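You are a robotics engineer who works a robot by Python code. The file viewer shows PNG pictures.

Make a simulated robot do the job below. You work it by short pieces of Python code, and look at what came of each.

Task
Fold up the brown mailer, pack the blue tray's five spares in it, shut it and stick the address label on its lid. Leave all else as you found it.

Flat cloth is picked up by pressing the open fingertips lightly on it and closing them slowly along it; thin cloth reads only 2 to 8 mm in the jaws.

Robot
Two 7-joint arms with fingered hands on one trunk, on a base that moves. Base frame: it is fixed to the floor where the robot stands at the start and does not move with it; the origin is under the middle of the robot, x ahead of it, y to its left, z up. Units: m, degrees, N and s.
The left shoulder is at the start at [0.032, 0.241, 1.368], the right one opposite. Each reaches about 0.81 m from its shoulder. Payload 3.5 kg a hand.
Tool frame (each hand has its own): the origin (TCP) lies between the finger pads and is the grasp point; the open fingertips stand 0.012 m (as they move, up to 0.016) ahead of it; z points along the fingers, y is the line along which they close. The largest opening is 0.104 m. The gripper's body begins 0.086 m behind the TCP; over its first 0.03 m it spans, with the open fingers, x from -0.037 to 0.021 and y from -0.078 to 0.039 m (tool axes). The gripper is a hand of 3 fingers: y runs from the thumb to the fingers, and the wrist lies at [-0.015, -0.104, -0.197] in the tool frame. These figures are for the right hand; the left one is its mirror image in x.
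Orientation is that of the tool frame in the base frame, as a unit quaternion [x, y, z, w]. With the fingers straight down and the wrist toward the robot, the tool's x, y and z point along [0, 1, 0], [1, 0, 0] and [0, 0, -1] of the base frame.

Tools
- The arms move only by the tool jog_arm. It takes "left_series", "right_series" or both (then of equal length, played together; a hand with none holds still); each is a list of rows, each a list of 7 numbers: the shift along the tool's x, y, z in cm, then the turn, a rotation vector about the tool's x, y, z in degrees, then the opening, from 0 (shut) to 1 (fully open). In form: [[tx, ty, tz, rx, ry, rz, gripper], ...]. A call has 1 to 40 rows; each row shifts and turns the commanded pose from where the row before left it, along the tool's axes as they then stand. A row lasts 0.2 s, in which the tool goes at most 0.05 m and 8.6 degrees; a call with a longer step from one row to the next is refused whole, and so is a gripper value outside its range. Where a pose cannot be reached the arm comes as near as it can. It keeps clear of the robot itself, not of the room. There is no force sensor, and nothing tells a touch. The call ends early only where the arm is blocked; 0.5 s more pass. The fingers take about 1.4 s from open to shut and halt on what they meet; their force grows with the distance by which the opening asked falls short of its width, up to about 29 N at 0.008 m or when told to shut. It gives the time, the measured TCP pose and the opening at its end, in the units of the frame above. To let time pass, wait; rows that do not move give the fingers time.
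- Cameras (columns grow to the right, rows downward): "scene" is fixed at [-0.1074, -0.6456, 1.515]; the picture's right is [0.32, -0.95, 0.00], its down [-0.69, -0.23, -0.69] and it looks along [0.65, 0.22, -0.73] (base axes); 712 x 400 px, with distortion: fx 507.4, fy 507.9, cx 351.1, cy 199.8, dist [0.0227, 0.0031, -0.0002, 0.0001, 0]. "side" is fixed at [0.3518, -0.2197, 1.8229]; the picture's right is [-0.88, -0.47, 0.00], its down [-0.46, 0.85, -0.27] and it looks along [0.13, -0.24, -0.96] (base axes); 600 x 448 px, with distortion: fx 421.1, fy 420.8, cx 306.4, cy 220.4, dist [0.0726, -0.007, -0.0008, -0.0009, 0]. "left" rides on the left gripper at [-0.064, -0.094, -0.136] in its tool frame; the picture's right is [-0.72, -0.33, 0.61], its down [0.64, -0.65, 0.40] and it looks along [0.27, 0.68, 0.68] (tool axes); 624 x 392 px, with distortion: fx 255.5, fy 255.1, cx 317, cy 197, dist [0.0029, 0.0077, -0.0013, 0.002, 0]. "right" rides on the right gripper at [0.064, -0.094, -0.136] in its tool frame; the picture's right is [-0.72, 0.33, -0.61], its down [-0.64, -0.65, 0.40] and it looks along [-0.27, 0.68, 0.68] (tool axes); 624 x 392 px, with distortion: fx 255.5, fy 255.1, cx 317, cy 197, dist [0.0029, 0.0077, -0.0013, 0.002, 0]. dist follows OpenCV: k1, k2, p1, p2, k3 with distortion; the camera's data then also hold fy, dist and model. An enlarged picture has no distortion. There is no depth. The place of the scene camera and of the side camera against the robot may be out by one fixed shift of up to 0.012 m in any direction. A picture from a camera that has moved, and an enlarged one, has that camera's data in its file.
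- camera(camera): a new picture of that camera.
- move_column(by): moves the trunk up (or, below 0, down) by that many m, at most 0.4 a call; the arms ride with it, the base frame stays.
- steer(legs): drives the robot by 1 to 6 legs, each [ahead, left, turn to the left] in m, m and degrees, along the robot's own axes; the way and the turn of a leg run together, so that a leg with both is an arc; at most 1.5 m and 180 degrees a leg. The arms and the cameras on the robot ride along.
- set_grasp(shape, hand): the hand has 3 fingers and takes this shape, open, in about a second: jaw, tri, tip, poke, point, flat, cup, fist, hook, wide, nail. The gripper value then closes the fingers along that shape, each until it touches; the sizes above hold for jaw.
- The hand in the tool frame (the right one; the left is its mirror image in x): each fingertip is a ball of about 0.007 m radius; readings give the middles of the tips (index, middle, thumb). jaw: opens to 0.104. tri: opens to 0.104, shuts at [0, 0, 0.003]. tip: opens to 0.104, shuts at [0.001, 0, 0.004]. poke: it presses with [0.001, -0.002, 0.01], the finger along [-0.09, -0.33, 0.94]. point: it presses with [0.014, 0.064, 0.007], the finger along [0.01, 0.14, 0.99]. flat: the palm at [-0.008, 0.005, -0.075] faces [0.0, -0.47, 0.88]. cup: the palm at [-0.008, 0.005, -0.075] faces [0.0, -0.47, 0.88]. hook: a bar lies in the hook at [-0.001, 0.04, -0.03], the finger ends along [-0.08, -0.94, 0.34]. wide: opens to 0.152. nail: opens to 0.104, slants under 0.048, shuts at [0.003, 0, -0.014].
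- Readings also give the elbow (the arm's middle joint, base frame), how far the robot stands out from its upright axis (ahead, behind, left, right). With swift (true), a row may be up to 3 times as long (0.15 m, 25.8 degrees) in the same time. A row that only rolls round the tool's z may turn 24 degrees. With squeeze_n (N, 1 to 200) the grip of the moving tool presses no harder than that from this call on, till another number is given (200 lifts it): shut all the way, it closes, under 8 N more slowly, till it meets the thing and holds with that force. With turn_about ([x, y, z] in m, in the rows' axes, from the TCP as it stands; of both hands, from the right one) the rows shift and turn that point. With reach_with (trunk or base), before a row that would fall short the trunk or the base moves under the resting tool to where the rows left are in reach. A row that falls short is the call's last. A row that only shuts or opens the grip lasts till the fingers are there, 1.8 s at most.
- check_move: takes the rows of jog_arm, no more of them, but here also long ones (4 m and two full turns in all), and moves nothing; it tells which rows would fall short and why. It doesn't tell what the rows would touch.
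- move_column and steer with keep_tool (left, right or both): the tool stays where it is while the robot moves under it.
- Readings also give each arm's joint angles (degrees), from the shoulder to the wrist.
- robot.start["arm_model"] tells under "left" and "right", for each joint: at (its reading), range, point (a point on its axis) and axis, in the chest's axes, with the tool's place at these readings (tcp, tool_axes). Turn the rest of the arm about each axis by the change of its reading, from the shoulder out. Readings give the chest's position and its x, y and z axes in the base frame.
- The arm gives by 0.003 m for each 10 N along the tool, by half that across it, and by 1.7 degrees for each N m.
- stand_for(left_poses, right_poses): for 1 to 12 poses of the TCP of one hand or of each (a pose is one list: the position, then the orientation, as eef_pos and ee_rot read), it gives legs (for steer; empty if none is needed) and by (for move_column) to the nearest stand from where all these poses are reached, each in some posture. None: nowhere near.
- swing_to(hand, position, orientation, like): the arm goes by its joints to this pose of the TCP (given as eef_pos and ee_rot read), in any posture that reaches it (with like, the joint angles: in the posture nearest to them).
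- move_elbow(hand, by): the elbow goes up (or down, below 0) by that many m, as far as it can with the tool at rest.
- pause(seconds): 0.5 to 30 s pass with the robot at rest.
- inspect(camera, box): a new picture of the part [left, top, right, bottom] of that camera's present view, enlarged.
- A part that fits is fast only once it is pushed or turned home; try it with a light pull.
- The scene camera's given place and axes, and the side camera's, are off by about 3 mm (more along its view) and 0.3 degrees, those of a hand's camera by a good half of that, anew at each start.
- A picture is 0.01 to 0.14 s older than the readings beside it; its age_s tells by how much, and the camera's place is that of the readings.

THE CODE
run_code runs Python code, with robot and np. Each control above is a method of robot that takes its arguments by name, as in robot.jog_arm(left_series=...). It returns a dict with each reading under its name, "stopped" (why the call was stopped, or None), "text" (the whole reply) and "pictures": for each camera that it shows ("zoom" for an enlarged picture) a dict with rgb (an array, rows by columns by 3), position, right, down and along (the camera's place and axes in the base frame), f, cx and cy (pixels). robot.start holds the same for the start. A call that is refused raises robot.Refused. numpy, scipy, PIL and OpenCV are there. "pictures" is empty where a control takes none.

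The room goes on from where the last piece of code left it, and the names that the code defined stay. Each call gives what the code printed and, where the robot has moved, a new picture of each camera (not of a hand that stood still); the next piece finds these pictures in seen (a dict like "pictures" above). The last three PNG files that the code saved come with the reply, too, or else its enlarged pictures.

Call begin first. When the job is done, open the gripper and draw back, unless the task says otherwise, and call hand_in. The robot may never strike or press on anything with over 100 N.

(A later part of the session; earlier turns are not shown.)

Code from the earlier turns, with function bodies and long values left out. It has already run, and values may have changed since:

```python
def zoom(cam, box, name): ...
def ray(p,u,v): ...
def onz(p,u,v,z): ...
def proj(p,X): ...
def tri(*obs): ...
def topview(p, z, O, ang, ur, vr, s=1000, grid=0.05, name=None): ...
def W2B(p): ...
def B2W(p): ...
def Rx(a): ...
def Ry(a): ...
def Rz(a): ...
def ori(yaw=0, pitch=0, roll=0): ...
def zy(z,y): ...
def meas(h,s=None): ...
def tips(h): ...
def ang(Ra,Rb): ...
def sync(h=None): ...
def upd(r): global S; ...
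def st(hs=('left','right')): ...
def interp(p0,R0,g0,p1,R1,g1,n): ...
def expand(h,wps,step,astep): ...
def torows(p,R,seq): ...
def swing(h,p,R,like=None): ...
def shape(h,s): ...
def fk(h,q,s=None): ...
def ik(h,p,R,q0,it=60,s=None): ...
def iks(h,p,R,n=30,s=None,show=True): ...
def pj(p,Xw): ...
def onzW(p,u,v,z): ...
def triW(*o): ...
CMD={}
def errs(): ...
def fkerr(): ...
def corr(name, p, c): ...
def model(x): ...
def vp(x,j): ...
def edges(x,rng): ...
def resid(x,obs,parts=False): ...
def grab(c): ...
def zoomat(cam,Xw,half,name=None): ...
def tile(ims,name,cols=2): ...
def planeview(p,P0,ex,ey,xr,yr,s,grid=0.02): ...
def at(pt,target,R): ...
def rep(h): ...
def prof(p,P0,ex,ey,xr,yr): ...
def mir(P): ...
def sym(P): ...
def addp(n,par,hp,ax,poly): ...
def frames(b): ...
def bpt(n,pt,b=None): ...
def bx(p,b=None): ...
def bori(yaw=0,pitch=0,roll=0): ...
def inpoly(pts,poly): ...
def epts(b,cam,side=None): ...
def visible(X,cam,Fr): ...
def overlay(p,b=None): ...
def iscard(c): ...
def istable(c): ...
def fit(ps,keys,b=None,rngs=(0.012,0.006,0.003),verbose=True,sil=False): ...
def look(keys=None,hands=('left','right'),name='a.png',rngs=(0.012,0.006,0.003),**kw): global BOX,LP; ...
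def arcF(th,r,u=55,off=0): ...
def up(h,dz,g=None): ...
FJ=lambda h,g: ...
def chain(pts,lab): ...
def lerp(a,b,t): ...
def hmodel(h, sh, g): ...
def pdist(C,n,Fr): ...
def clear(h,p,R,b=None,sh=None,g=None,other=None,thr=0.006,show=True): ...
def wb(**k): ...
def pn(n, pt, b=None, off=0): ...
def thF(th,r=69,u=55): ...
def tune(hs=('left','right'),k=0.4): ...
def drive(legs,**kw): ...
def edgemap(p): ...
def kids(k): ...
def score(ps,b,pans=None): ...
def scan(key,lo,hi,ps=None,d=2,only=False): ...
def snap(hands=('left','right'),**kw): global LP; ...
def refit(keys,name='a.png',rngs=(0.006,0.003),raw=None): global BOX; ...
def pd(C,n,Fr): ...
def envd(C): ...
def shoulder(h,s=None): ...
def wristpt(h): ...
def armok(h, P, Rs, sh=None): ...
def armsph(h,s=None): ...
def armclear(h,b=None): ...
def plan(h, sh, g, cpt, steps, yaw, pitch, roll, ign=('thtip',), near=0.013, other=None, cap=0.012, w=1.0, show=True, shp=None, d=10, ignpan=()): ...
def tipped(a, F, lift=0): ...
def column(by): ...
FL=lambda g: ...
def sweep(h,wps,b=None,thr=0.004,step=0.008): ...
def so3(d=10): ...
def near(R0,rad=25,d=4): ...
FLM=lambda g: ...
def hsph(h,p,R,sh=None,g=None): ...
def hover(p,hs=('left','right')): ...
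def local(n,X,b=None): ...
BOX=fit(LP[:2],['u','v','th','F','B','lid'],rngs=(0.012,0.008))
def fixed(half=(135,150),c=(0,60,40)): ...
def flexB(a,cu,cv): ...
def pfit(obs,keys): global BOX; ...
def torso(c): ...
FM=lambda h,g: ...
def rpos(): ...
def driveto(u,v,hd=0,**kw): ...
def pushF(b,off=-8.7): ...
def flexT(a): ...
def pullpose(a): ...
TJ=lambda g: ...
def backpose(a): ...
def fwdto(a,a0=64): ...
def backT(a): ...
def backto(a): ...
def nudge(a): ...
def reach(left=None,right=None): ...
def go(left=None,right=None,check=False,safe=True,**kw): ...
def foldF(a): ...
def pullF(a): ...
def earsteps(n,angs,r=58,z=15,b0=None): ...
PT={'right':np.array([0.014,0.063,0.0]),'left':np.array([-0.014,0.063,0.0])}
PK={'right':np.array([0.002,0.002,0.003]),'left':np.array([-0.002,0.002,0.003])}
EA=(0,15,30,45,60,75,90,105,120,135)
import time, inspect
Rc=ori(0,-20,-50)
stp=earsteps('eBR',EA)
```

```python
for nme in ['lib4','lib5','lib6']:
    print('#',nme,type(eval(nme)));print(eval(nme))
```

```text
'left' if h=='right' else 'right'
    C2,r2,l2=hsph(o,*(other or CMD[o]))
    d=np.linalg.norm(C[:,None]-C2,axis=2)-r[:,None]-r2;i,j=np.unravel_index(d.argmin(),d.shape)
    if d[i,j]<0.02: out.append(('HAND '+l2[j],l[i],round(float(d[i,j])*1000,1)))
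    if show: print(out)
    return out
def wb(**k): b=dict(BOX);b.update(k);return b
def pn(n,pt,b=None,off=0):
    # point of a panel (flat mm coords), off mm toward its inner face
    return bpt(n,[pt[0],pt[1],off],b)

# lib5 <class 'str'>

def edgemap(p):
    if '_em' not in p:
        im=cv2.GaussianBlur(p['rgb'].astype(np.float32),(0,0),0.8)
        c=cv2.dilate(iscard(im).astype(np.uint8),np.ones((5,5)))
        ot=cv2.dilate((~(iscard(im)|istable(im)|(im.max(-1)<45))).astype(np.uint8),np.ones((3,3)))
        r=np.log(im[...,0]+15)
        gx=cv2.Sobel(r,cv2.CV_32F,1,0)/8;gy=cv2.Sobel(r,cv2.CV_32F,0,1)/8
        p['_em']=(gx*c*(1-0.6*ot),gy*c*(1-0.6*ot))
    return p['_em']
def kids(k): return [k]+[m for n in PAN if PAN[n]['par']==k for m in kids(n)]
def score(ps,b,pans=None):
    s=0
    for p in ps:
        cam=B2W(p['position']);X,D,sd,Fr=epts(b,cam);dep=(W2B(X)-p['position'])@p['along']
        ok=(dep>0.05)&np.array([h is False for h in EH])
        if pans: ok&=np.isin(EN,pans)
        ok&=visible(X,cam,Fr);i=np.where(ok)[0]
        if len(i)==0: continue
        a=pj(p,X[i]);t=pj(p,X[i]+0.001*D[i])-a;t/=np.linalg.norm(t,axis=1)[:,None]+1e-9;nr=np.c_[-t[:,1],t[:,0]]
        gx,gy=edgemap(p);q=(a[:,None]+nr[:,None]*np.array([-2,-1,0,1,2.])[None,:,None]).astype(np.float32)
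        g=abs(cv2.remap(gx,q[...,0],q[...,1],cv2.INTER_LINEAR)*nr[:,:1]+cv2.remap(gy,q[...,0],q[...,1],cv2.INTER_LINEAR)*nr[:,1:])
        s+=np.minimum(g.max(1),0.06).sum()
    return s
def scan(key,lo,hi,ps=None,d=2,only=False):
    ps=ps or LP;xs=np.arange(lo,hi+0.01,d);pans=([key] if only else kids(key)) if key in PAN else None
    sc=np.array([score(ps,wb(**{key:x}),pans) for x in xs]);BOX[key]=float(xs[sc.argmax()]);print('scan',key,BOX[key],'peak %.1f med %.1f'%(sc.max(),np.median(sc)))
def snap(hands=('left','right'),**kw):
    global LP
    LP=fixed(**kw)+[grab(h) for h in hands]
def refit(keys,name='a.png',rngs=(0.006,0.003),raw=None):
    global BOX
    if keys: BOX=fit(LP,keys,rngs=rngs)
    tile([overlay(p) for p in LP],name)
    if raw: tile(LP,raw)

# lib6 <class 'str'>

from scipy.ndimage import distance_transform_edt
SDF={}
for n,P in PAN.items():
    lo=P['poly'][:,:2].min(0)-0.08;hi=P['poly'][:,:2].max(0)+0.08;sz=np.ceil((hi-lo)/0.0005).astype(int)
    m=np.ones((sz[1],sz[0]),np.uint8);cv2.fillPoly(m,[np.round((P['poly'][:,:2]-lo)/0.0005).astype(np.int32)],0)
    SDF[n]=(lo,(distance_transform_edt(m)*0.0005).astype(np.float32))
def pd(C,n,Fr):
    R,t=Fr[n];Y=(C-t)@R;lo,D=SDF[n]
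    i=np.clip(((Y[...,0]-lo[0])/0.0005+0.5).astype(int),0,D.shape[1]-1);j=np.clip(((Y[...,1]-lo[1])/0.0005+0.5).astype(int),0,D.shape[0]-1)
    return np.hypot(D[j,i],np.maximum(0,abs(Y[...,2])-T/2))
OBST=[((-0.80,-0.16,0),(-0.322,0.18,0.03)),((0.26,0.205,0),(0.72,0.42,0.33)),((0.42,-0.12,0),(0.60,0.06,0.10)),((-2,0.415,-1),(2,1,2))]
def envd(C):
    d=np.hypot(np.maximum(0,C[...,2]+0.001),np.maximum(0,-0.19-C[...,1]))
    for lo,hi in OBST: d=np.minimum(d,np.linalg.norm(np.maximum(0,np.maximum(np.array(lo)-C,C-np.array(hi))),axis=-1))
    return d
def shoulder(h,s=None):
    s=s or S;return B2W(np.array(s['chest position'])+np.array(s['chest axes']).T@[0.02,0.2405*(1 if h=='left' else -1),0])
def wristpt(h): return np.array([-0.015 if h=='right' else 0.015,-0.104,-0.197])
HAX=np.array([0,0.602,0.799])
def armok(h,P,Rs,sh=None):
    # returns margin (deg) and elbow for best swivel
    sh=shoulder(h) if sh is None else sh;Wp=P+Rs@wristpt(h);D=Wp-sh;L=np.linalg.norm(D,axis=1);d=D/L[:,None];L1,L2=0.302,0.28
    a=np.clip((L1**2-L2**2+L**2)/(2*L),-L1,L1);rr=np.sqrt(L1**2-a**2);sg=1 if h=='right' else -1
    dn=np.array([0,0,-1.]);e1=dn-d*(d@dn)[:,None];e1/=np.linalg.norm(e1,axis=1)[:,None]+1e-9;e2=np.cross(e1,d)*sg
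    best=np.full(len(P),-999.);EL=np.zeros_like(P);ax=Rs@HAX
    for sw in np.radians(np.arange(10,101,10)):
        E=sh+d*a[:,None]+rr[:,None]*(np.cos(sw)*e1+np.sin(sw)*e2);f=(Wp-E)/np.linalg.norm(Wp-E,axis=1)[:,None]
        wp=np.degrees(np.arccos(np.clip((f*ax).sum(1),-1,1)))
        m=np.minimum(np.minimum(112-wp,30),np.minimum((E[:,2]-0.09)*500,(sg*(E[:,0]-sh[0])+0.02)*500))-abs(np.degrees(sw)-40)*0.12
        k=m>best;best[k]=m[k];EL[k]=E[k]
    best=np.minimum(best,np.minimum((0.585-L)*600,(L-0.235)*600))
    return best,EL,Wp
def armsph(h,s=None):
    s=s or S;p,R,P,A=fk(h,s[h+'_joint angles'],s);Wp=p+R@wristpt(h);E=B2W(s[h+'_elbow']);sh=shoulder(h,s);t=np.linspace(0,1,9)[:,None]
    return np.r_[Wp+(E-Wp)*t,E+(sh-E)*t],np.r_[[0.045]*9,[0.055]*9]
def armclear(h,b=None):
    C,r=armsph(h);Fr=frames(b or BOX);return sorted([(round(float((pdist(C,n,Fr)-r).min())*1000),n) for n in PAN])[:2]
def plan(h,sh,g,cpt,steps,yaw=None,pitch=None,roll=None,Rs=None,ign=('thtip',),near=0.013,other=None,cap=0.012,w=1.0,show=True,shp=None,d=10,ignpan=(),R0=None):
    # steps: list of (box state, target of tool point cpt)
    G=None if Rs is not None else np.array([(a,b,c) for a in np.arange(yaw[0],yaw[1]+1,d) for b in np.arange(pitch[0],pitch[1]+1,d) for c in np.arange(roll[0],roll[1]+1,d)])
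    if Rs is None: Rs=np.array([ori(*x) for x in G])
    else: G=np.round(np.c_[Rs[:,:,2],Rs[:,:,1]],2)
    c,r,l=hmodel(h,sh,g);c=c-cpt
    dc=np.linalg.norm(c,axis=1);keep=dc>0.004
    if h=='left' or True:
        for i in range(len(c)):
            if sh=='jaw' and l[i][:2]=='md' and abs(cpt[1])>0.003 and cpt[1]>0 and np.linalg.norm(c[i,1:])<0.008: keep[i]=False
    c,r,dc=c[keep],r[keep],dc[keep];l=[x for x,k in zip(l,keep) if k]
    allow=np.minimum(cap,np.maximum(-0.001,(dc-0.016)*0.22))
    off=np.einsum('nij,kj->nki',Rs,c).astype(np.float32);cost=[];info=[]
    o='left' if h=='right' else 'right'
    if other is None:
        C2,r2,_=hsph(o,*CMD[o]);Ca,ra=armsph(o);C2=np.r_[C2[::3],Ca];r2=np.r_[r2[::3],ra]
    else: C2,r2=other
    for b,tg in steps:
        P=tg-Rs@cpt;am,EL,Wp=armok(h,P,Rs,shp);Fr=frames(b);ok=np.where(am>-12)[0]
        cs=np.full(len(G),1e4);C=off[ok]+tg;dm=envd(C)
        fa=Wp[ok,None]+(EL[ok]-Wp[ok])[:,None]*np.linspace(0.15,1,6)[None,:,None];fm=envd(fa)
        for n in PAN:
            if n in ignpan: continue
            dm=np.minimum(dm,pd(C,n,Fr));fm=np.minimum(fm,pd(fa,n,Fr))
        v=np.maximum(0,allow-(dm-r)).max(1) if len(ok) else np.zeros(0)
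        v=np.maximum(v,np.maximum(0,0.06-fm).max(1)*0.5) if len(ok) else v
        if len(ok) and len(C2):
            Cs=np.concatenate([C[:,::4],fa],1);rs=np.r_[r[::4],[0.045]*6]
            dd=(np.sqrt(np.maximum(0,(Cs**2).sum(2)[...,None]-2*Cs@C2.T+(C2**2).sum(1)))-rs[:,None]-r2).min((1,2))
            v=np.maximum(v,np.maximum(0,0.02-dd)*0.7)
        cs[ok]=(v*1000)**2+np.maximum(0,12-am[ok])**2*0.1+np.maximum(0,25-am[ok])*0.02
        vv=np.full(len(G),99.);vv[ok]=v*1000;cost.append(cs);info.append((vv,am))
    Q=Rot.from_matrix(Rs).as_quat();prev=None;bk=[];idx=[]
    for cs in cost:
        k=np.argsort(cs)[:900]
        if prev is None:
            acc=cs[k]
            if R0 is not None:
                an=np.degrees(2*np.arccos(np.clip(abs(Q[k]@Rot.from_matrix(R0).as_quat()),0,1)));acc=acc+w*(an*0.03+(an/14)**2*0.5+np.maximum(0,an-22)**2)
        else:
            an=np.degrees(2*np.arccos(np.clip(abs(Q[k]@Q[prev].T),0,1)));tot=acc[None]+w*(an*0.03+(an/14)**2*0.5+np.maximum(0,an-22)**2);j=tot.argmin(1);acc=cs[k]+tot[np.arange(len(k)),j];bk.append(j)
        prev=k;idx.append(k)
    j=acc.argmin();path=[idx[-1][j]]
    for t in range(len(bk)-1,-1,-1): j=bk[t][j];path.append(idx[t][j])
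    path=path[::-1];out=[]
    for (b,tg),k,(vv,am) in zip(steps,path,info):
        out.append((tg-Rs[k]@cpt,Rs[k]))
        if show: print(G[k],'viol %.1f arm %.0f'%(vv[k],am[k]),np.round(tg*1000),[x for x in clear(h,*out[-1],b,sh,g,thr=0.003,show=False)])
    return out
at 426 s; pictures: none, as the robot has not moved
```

```python
go(left=[up('left',0.025)],right=[up('right',0.03)])
driveto(0.0,-0.475,0,keep_tool='both')
print(rpos(),shoulder('right'));rep('left');rep('right')
Rc=ori(0,-20,-50)
pl=bx([-15,18,8]);RL=bori(-72)
print(clear('left',pl,RL,g=0.6,thr=0.01))
C2,r2,_=hsph('left',pl,RL,g=0.6)
path=plan('right','point',1,PT['right'],earsteps('eBR',EA),Rs=np.array([Rc]),other=(C2[::2],r2[::2]))
print('front')
path2=plan('right','point',1,PT['right'],earsteps('eFR',EA,b0=wb(eBR=90)),(-90,90),(-50,60),(-70,30),other=(C2[::2],r2[::2]))
```

```text
base [  -4. -479.] -0.42394699116232104
(array([-0.0043, -0.4786]), np.float64(-0.42394699116232104)) [ 0.2392 -0.4345  0.5137]
left err [0. 0. 0.] rot [0. 0. 0.] tips [[5.7, -42.4, 28.8], [0.6, -26.1, 29.7], [-69.3, -59.6, 30.0]] w 0.0597
right err [0. 0. 0.] rot [0. 0. 0.] tips [[47.7, -123.0, 157.2], [64.0, -119.3, 156.2], [60.3, -199.0, 157.4]] w 0.0632
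[('floor', 'thtip', -2.5), ('floor', 'ixtip', -4.0), ('floor', 'mdtip', -4.5), ('table', 'mdtip', -1.5)]
[('floor', 'thtip', -2.5), ('floor', 'ixtip', -4.0), ('floor', 'mdtip', -4.5), ('table', 'mdtip', -1.5)]
[-0.72 -0.34 -0.6  -0.26  0.94 -0.22] viol 0.0 arm 30 [171.  21.  15.] [('eBR', 'ixtip', 0.2)]
[-0.72 -0.34 -0.6  -0.26  0.94 -0.22] viol 0.0 arm 30 [172.   6.  16.] [('eBR', 'ixtip', 0.2)]
[-0.72 -0.34 -0.6  -0.26  0.94 -0.22] viol 0.0 arm 30 [168.  -9.  16.] [('eBR', 'ixtip', 0.2)]
[-0.72 -0.34 -0.6  -0.26  0.94 -0.22] viol 0.0 arm 30 [160. -22.  16.] [('eBR', 'ixtip', 0.2)]
[-0.72 -0.34 -0.6  -0.26  0.94 -0.22] viol 0.0 arm 30 [150. -33.  16.] [('eBR', 'ixtip', 0.2)]
[-0.72 -0.34 -0.6  -0.26  0.94 -0.22] viol 0.0 arm 30 [136. -41.  16.] [('eBR', 'ixtip', 0.2)]
[-0.72 -0.34 -0.6  -0.26  0.94 -0.22] viol 0.0 arm 30 [122. -45.  16.] [('eBR', 'ixtip', 0.2)]
[-0.72 -0.34 -0.6  -0.26  0.94 -0.22] viol 0.0 arm 30 [106. -46.  16.] [('eBR', 'ixtip', 0.2)]
[-0.72 -0.34 -0.6  -0.26  0.94 -0.22] viol 0.0 arm 30 [ 92. -42.  16.] [('eBR', 'ixtip', 0.2)]
[-0.72 -0.34 -0.6  -0.26  0.94 -0.22] viol 0.0 arm 30 [ 78. -34.  16.] [('eBR', 'ixtip', 0.2)]
front
[90 10 20] viol 0.0 arm 30 [ 171. -150.   15.] [('eFR', 'ixtip', 0.2)]
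[90 10 20] viol 0.0 arm 30 [ 171. -134.   16.] [('eFR', 'ixtip', 0.2)]
[90 10 20] viol 0.0 arm 30 [ 167. -119.   16.] [('eFR', 'ixtip', 0.2)]
[90 10 20] viol 0.0 arm 30 [ 160. -106.   17.] [('eFR', 'ixtip', 0.2)]
[90 10 20] viol 0.0 arm 30 [149. -95.  17.] [('eFR', 'ixtip', 0.2)]
[90 10 20] viol 0.0 arm 30 [136. -87.  17.] [('eFR', 'ixtip', 0.2)]
[90 10 20] viol 0.0 arm 30 [122. -83.  18.] [('eFR', 'ixtip', 0.2)]
[90 10 20] viol 0.0 arm 30 [106. -82.  18.] [('eFR', 'ixtip', 0.2)]
[90 10 20] viol 0.0 arm 30 [ 91. -86.  17.] [('eFR', 'ixtip', 0.2)]
[90 10 20] viol 0.2 arm 30 [ 78. -93.  17.] [('eFR', 'ixtip', 0.2)]
at 429 s; pictures: scene, right, left, side
```

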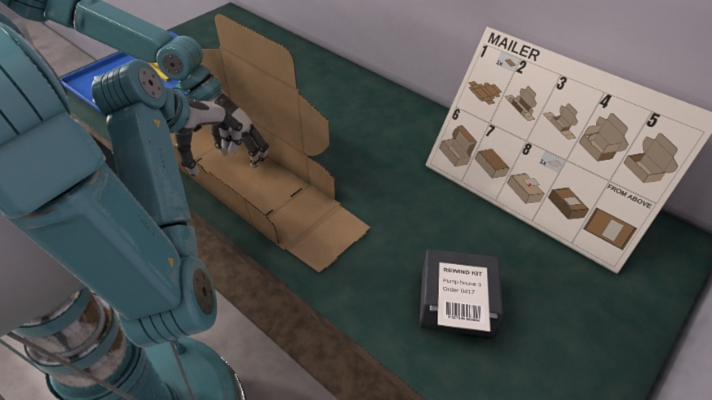

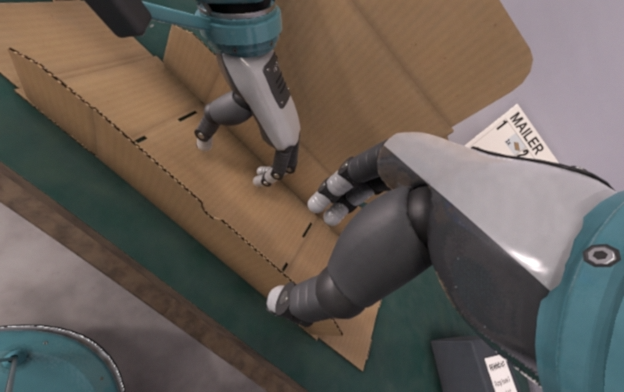

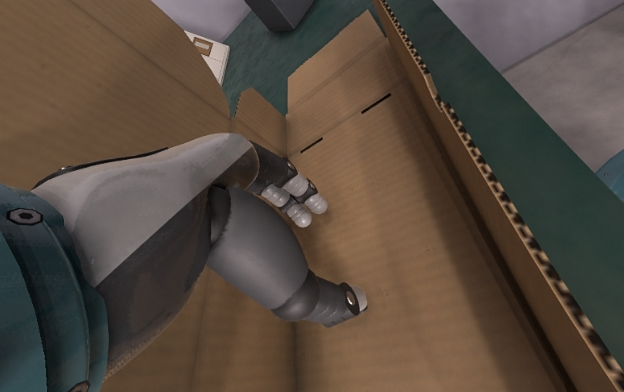

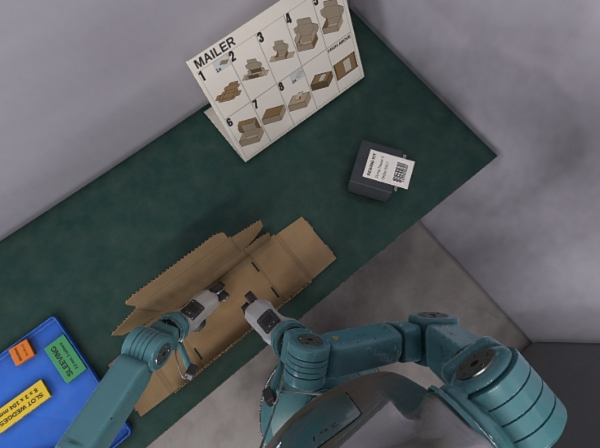

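```python
go(left=[(pl+[0,0,0.02],RL,0.6),(pl,RL,0.6)],right=[(np.array([0.22,-0.15,0.16]),bori(5,0),0.6)])
shape('right','point')
st0=earsteps('eBR',(-12,))[0][1]
wp=[(at(PT['right'],[0.26,-0.03,0.10],Rc),Rc,1),(at(PT['right'],[0.24,0.06,0.05],Rc),Rc,1),(at(PT['right'],st0+[0.005,0.008,0.004],Rc),Rc,1)]
sweep('right',wp,thr=0.01)
go(right=wp,check=True)
```

```text
sweep {('eBR', 'th'): (6.1, [199, -18, 23])}
['every row is in reach']
at 432 s; pictures: scene, right, left, side
```

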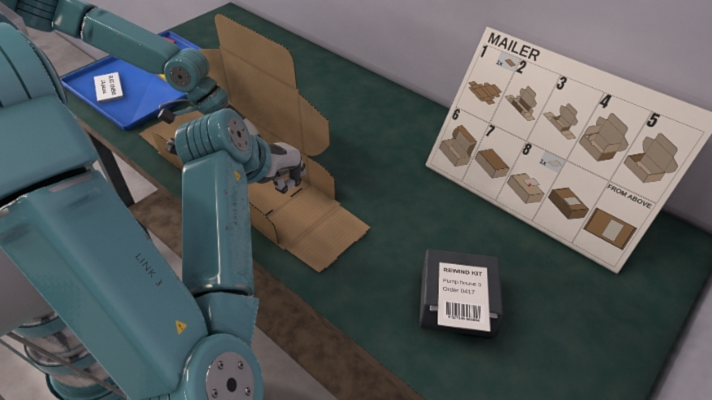

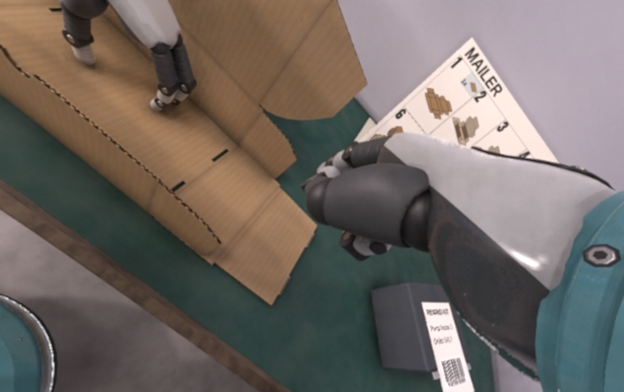

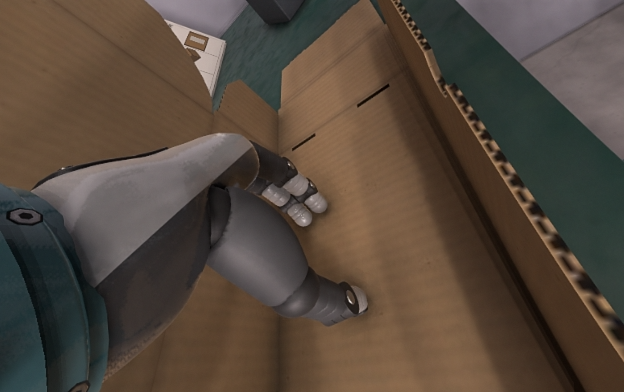

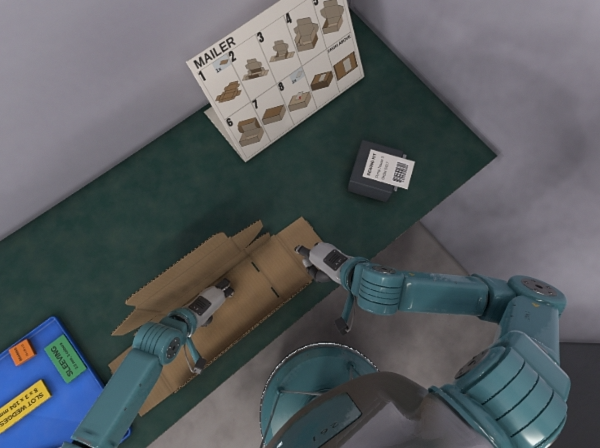

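```python
go(right=wp,step=0.02)
tune('right');rep('right')
go(right=[(p,R,1) for p,R in path[:4]],step=0.008)
rep('right');rep('left')
BOX['eBR']=45
snap();refit(['u','v','th','B','eBR','F'])
```

```text
right err [ 1.5 -0.4 -0.2] rot [0. 0. 0.] tips [[175.6, 40.7, 19.1], [251.1, -5.9, 50.8], [201.2, 19.0, 45.4]] w 0.0963
right err [ 0.9  1.3 -0.1] rot [ 0.1 -0.2  0.2] tips [[161.6, -21.7, 14.3], [236.4, -67.2, 47.2], [186.5, -42.4, 41.7]] w 0.0963
left err [0.7 1.7 4.3] rot [ 0.5 -0.1  0. ] tips [[19.6, -38.0, 8.7], [14.9, -21.5, 8.5], [-55.1, -55.7, 9.1]] w 0.0637
fit {'u': -4.2, 'v': -63.0, 'th': -0.3, 'B': 90.2, 'eBR': 42.9, 'F': 88.2} n [641, 513, 200, 355] med 0.56
at 438 s; pictures: scene, right, side, a.png
```

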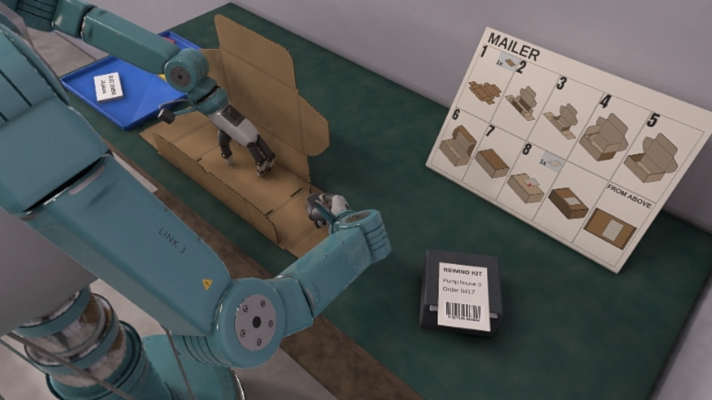

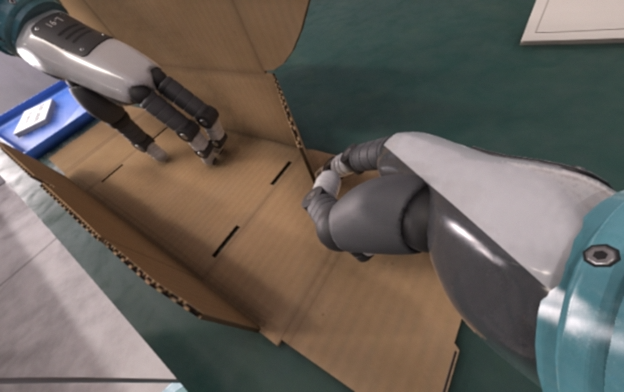

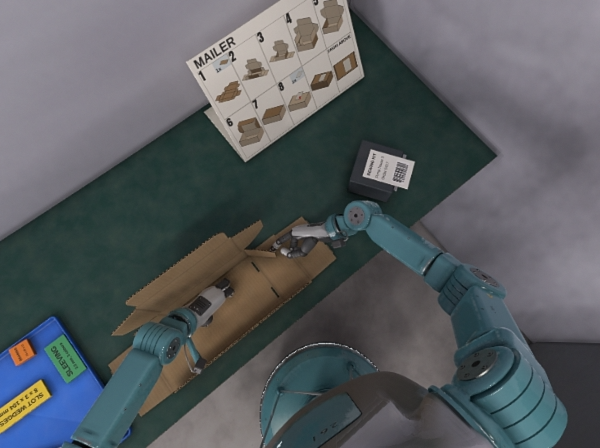

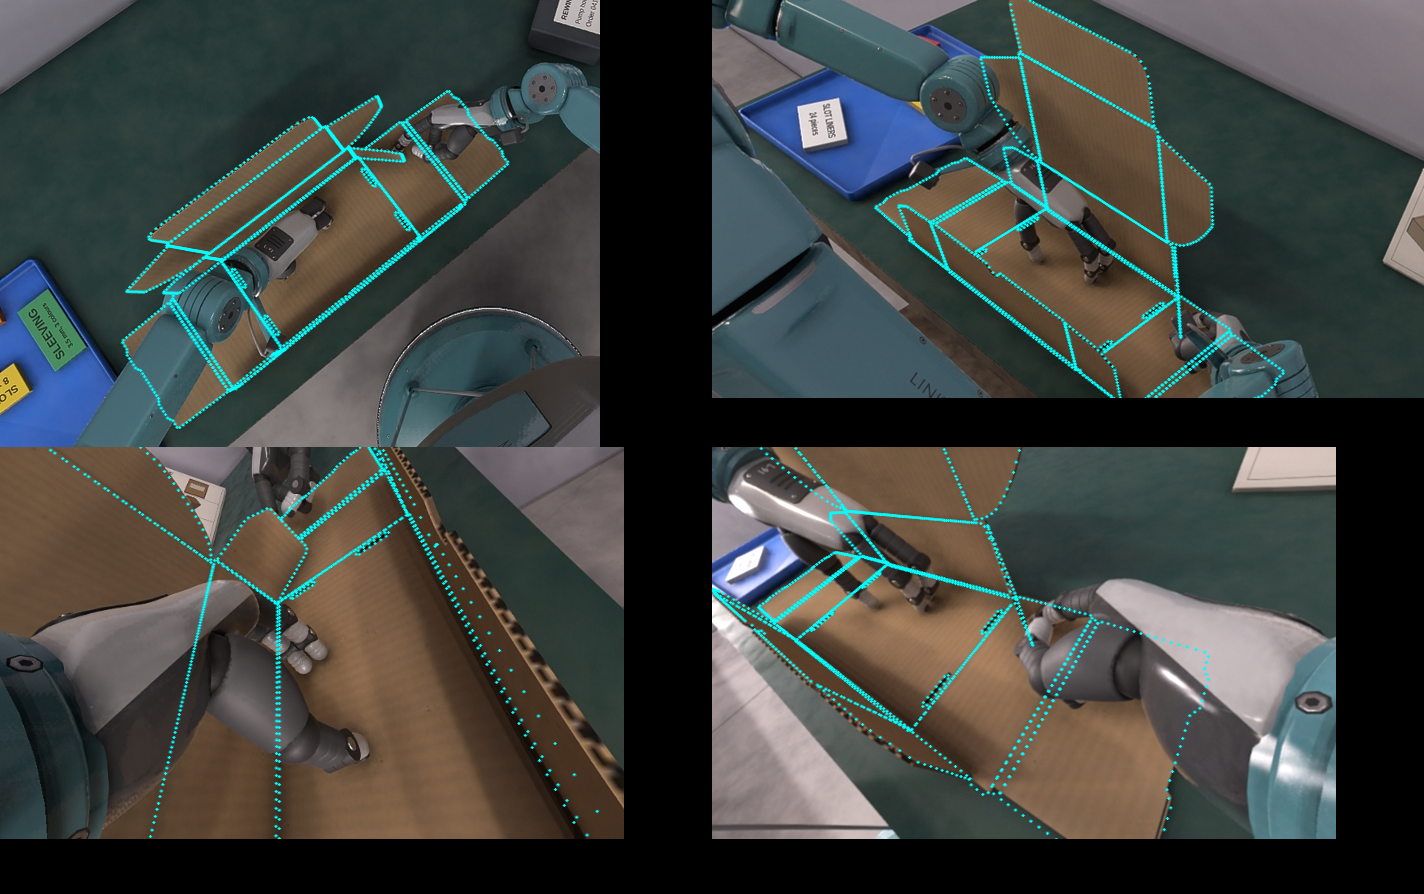

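```python
go(right=[(p,R,1) for p,R in path[4:9]],step=0.008)
rep('right')
snap();scan('eBR',90,135);scan('F',70,95,d=1,only=True);refit(['u','v','th','B','eBR'],'a.png')
go(right=[(p,R,1) for p,R in path[7:3:-1]],step=0.008)
snap();scan('eBR',55,120);refit(['u','v','th','B','eBR'],'b.png')
```

```text
right err [ 1.2 -0.3 -0.3] rot [ 0.  -0.2  0.2] tips [[93.4, -42.4, 15.7], [168.0, -88.3, 47.0], [118.1, -63.5, 41.4]] w 0.0963
scan eBR 118.0 peak 6.6 med 4.8
scan F 90.0 peak 9.2 med 3.0
fit {'u': -4.1, 'v': -63.7, 'th': -0.2, 'B': 89.6, 'eBR': 118.4} n [625, 500, 203, 365] med 0.77
scan eBR 79.0 peak 8.6 med 4.8
fit {'u': -4.2, 'v': -63.2, 'th': -0.2, 'B': 89.1, 'eBR': 78.2} n [660, 502, 193, 363] med 0.68
at 443 s; pictures: scene, right, side, a.png, b.png
```

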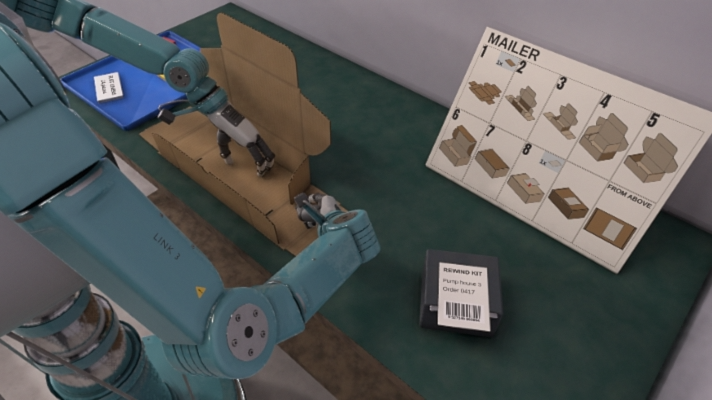

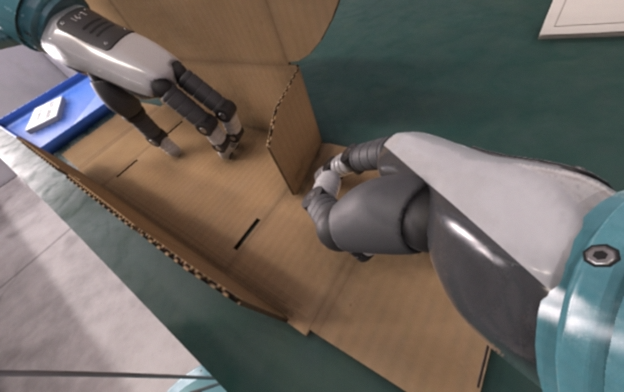

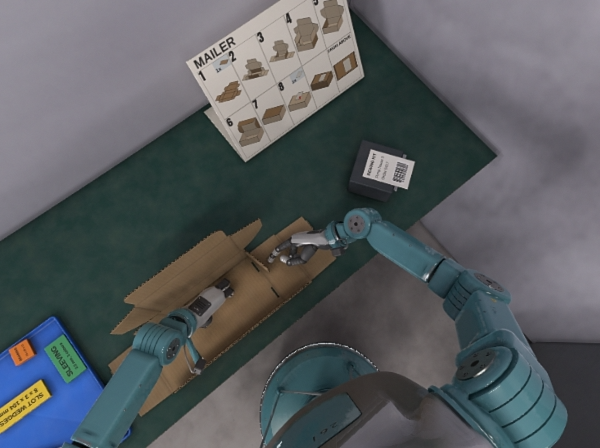

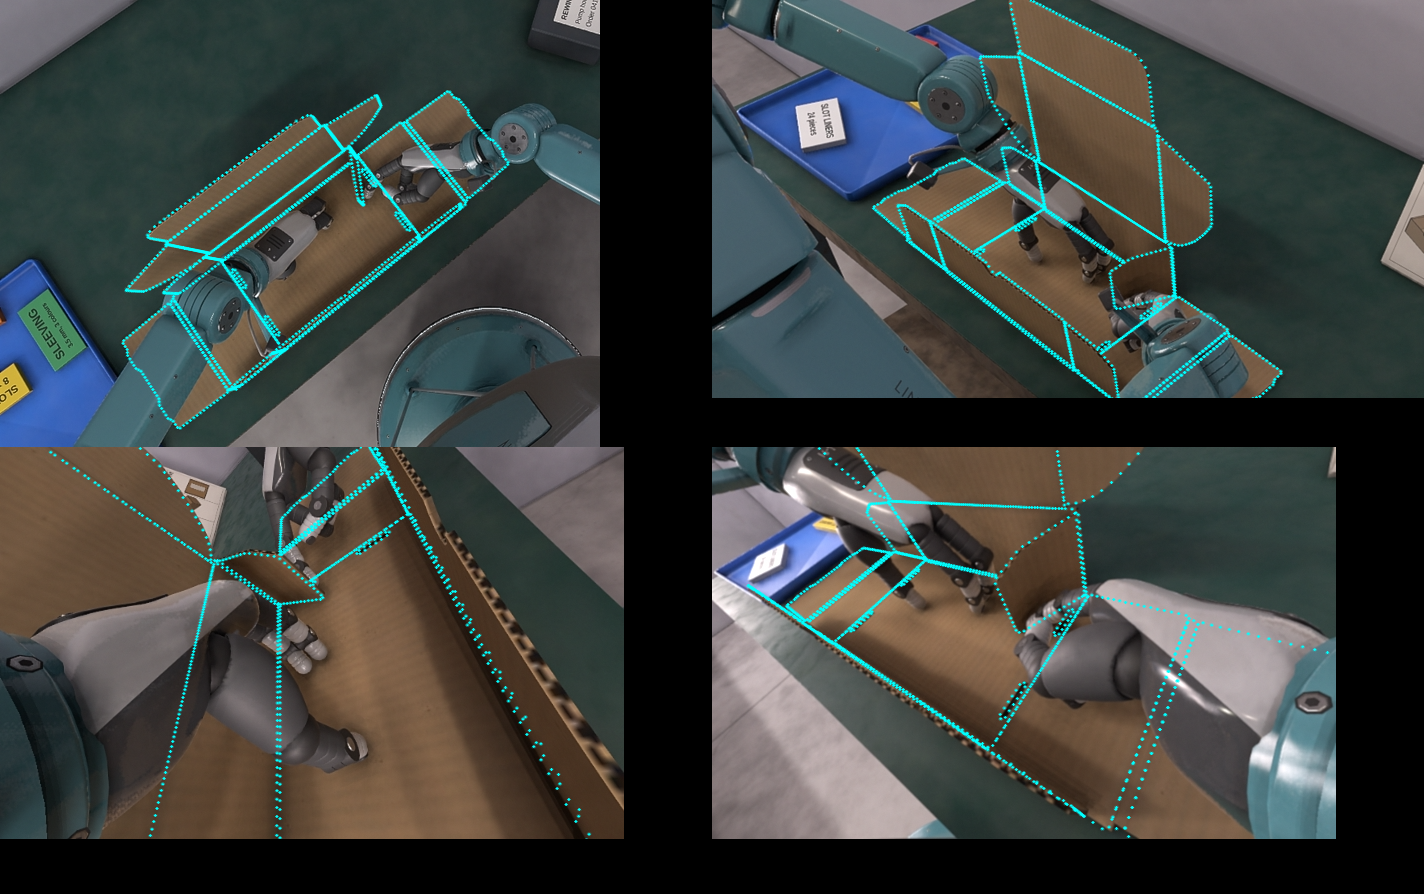

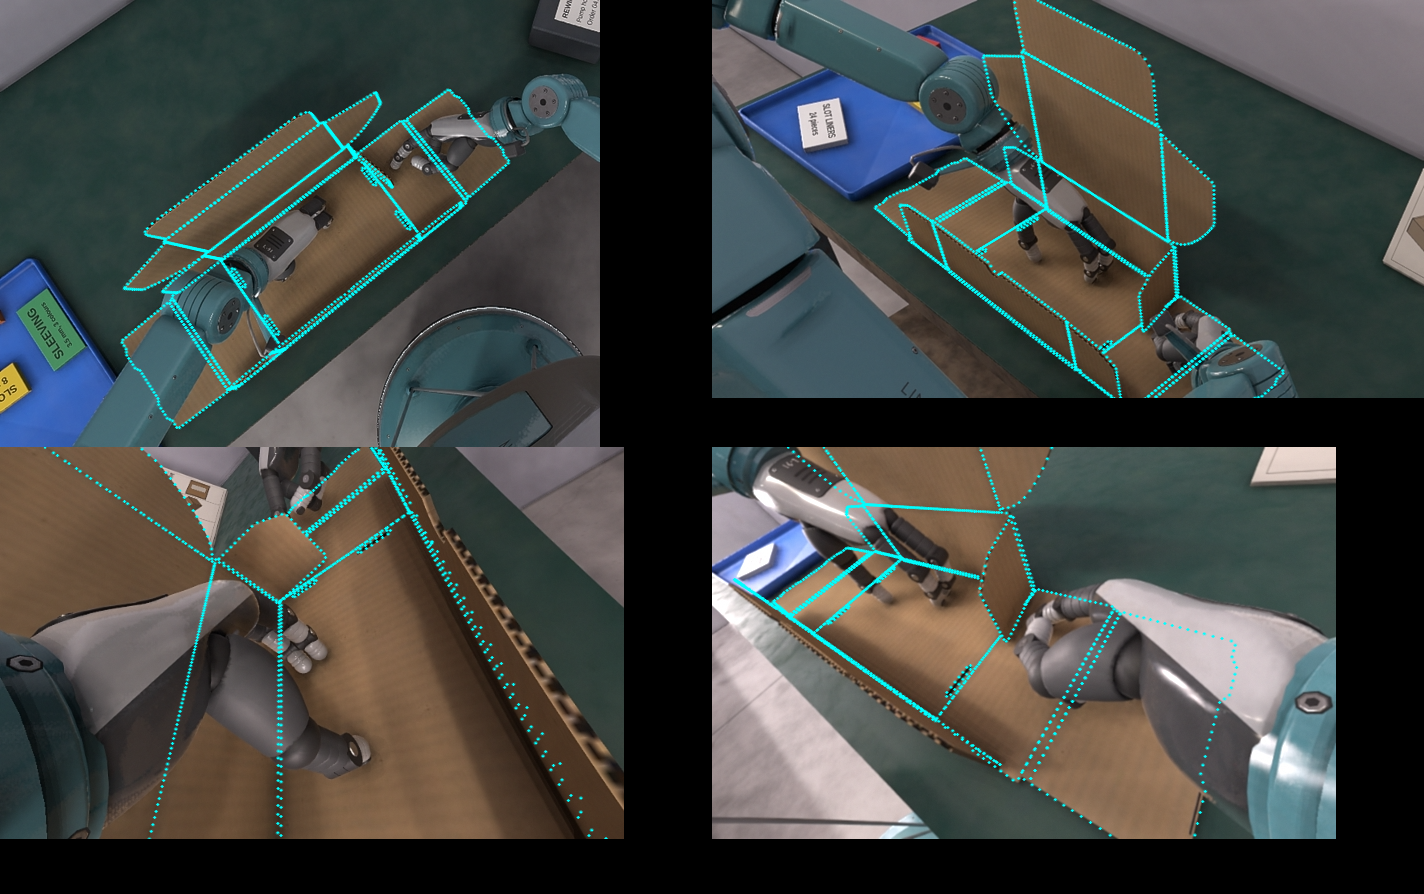

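```python
def earpath(h,n,angs,R_,**k): return [(at(PT[h],p,R_),R_,1) for b,p in earsteps(n,angs,**k)]
go(right=earpath('right','eBR',(75,90,105,120,131),Rc),step=0.008)
go(right=earpath('right','eBR',(120,105,90,75,68),Rc),step=0.008)
snap();scan('eBR',70,120);BOX['F']=83;refit(['u','v','th','B','eBR','F'],'b.png',rngs=(0.004,0.003))
```

```text
scan eBR 88.0 peak 8.6 med 4.8
fit {'u': -4.1, 'v': -62.9, 'th': -0.2, 'B': 88.3, 'eBR': 87.0, 'F': 82.7} n [630, 439, 212, 306] med 0.76
at 448 s; pictures: scene, right, side, b.png
```

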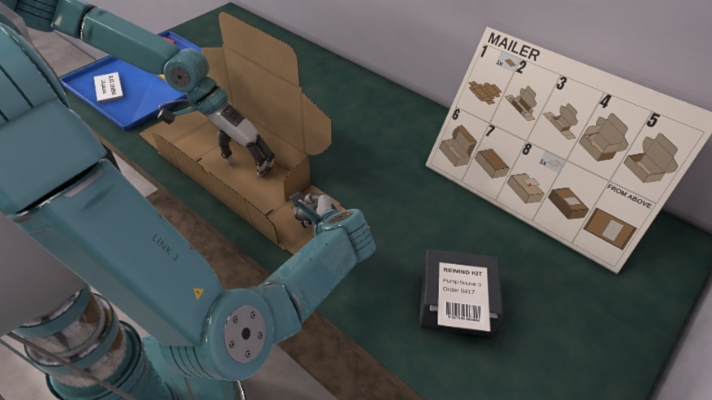

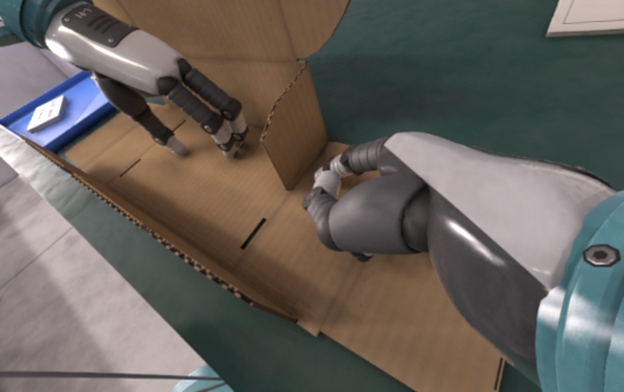

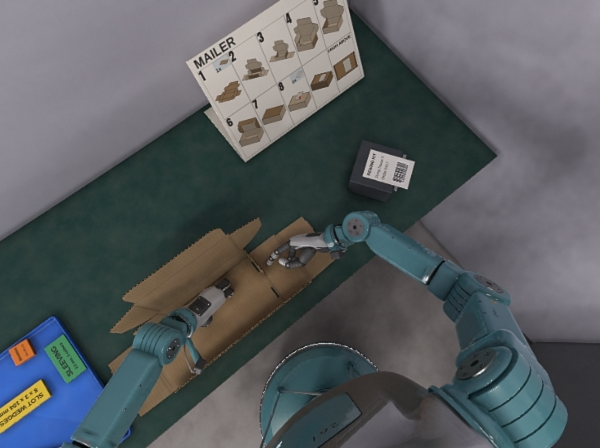

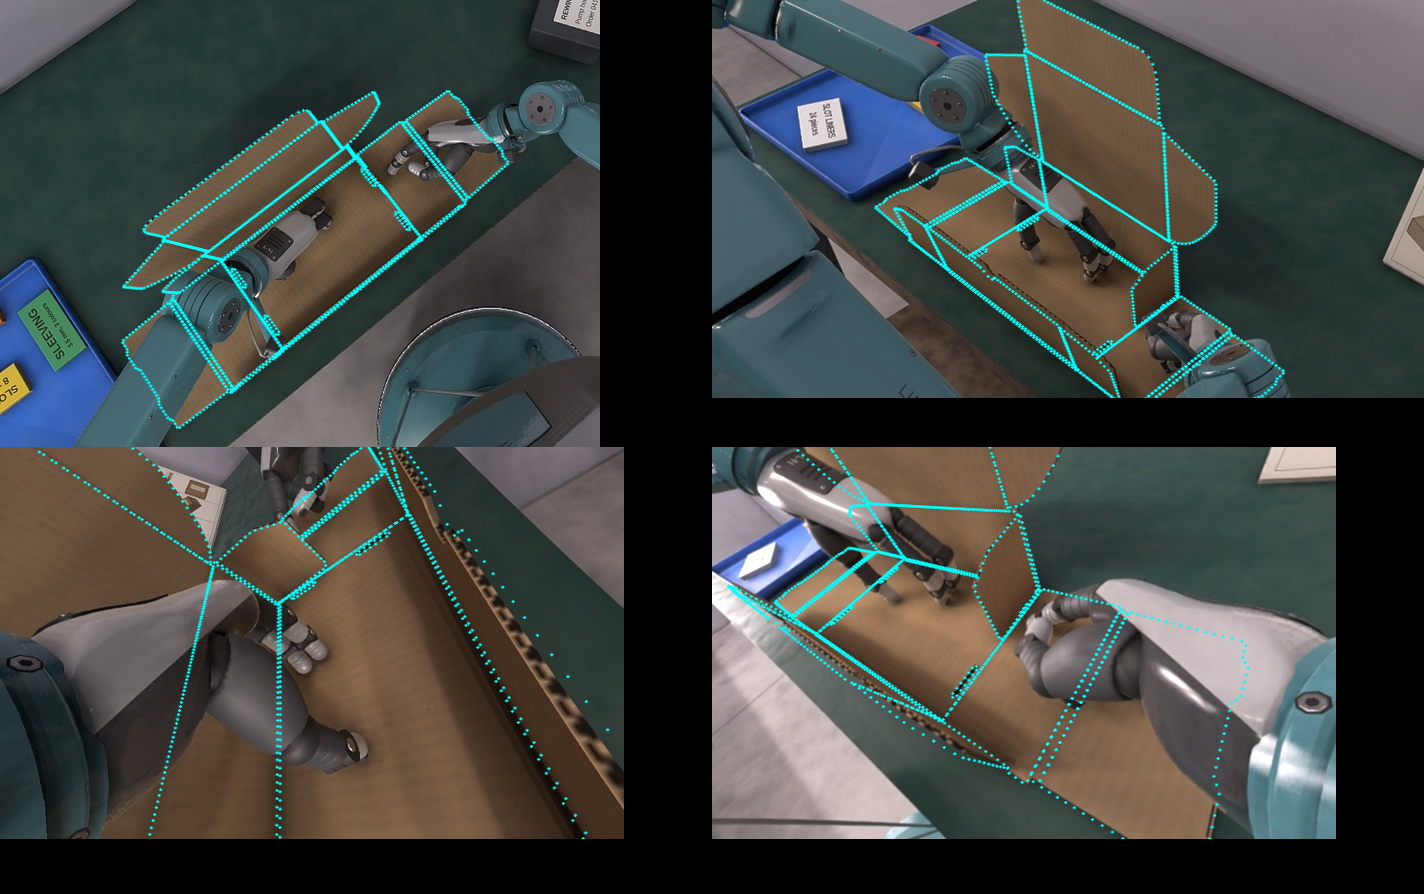

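```python
BOX['F']=86
go(right=earpath('right','eBR',(90,105,120,135.5),Rc),step=0.008)
go(right=earpath('right','eBR',(120,105,90,75,65),Rc),step=0.008)
snap();scan('eBR',70,120);refit(['u','v','th','B','eBR'],'b.png',rngs=(0.004,0.003))
pl=CMD['left'][0]
C2,r2,_=hsph('left',pl,RL,g=0.6)
for Rt in [ori(90,10,20),ori(60,10,0),ori(45,20,0),ori(30,10,-30),ori(60,20,-20)]:
    print(np.round(Rt[:,2],2))
    path2=plan('right','point',1,PT['right'],earsteps('eFR',(-10,45,90,120,137)),Rs=np.array([Rt]),other=(C2[::2],r2[::2]))
```

```text
scan eBR 94.0 peak 8.5 med 4.8
fit {'u': -4.4, 'v': -63.0, 'th': -0.2, 'B': 87.4, 'eBR': 93.8} n [612, 516, 223, 386] med 0.68
[-0.17  0.34 -0.93]
[-0.17  0.34 -0.93 -0.98 -0.06  0.16] viol 1.3 arm 30 [ 168. -160.   14.] [('eFR', 'ix2', 0.2)]
[-0.17  0.34 -0.93 -0.98 -0.06  0.16] viol 0.0 arm 30 [ 160. -106.   18.] [('eFR', 'ixtip', 0.2)]
[-0.17  0.34 -0.93 -0.98 -0.06  0.16] viol 0.0 arm 30 [121. -83.  20.] [('eFR', 'ixtip', 0.2)]
[-0.17  0.34 -0.93 -0.98 -0.06  0.16] viol 0.0 arm 30 [ 91. -86.  19.] [('eFR', 'ixtip', 0.2)]
[-0.17  0.34 -0.93 -0.98 -0.06  0.16] viol 0.1 arm 30 [ 76. -95.  19.] [('eFR', 'ixtip', 0.2)]
[-0.15  0.09 -0.98]
[-0.15  0.09 -0.98 -0.85  0.49  0.17] viol 4.4 arm 30 [ 168. -160.   14.] [('eFR', 'ix2', -1.1)]
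[-0.15  0.09 -0.98 -0.85  0.49  0.17] viol 0.0 arm 30 [ 160. -106.   18.] [('eFR', 'ixtip', 0.2)]
[-0.15  0.09 -0.98 -0.85  0.49  0.17] viol 0.0 arm 30 [121. -83.  20.] [('eFR', 'ixtip', 0.2)]
[-0.15  0.09 -0.98 -0.85  0.49  0.17] viol 0.0 arm 30 [ 91. -86.  19.] [('eFR', 'ixtip', 0.2)]
[-0.15  0.09 -0.98 -0.85  0.49  0.17] viol 0.0 arm 30 [ 76. -95.  19.] [('eFR', 'ixtip', 0.2)]
[-0.24  0.24 -0.94]
[-0.24  0.24 -0.94 -0.66  0.66  0.34] viol 0.0 arm 30 [ 168. -160.   14.] [('eFR', 'ixtip', 0.2)]
[-0.24  0.24 -0.94 -0.66  0.66  0.34] viol 0.0 arm 30 [ 160. -106.   18.] [('eFR', 'ixtip', 0.2)]
[-0.24  0.24 -0.94 -0.66  0.66  0.34] viol 0.0 arm 30 [121. -83.  20.] [('eFR', 'ixtip', 0.2)]
[-0.24  0.24 -0.94 -0.66  0.66  0.34] viol 0.1 arm 30 [ 91. -86.  19.] [('eFR', 'ixtip', 0.2)]
[-0.24  0.24 -0.94 -0.66  0.66  0.34] viol 11.9 arm 30 [ 76. -95.  19.] [('F', 'th2', -1.9), ('eFR', 'thtip', -4.2), ('eFR', 'ixtip', 0.2)]
[-0.51 -0.1  -0.85]
[-0.51 -0.1  -0.85 -0.42  0.9   0.15] viol 4.0 arm 30 [ 168. -160.   14.] [('eFR', 'ix1', -2.3)]
[-0.51 -0.1  -0.85 -0.42  0.9   0.15] viol 0.0 arm 30 [ 160. -106.   18.] [('eFR', 'ixtip', 0.2)]
[-0.51 -0.1  -0.85 -0.42  0.9   0.15] viol 0.0 arm 30 [121. -83.  20.] [('eFR', 'ixtip', 0.2)]
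[-0.51 -0.1  -0.85 -0.42  0.9   0.15] viol 4.5 arm 30 [ 91. -86.  19.] [('eFR', 'ixtip', 0.2)]
[-0.51 -0.1  -0.85 -0.42  0.9   0.15] viol 17.4 arm 30 [ 76. -95.  19.] [('F', 'th2', -8.0), ('eFR', 'th2', -7.8), ('eFR', 'ixtip', 0.2)]
[-0.46 -0.11 -0.88]
[-0.46 -0.11 -0.88 -0.76  0.57  0.32] viol 6.7 arm 30 [ 168. -160.   14.] [('eFR', 'ix1', -5.1)]
[-0.46 -0.11 -0.88 -0.76  0.57  0.32] viol 2.9 arm 30 [ 160. -106.   18.] [('eFR', 'ixtip', 0.2)]
[-0.46 -0.11 -0.88 -0.76  0.57  0.32] viol 1.3 arm 30 [121. -83.  20.] [('eFR', 'ixtip', 0.2)]
[-0.46 -0.11 -0.88 -0.76  0.57  0.32] viol 1.5 arm 30 [ 91. -86.  19.] [('eFR', 'ixtip', 0.2)]
[-0.46 -0.11 -0.88 -0.76  0.57  0.32] viol 2.1 arm 30 [ 76. -95.  19.] [('eFR', 'ixtip', 0.2)]
at 452 s; pictures: scene, right, side, b.png
```

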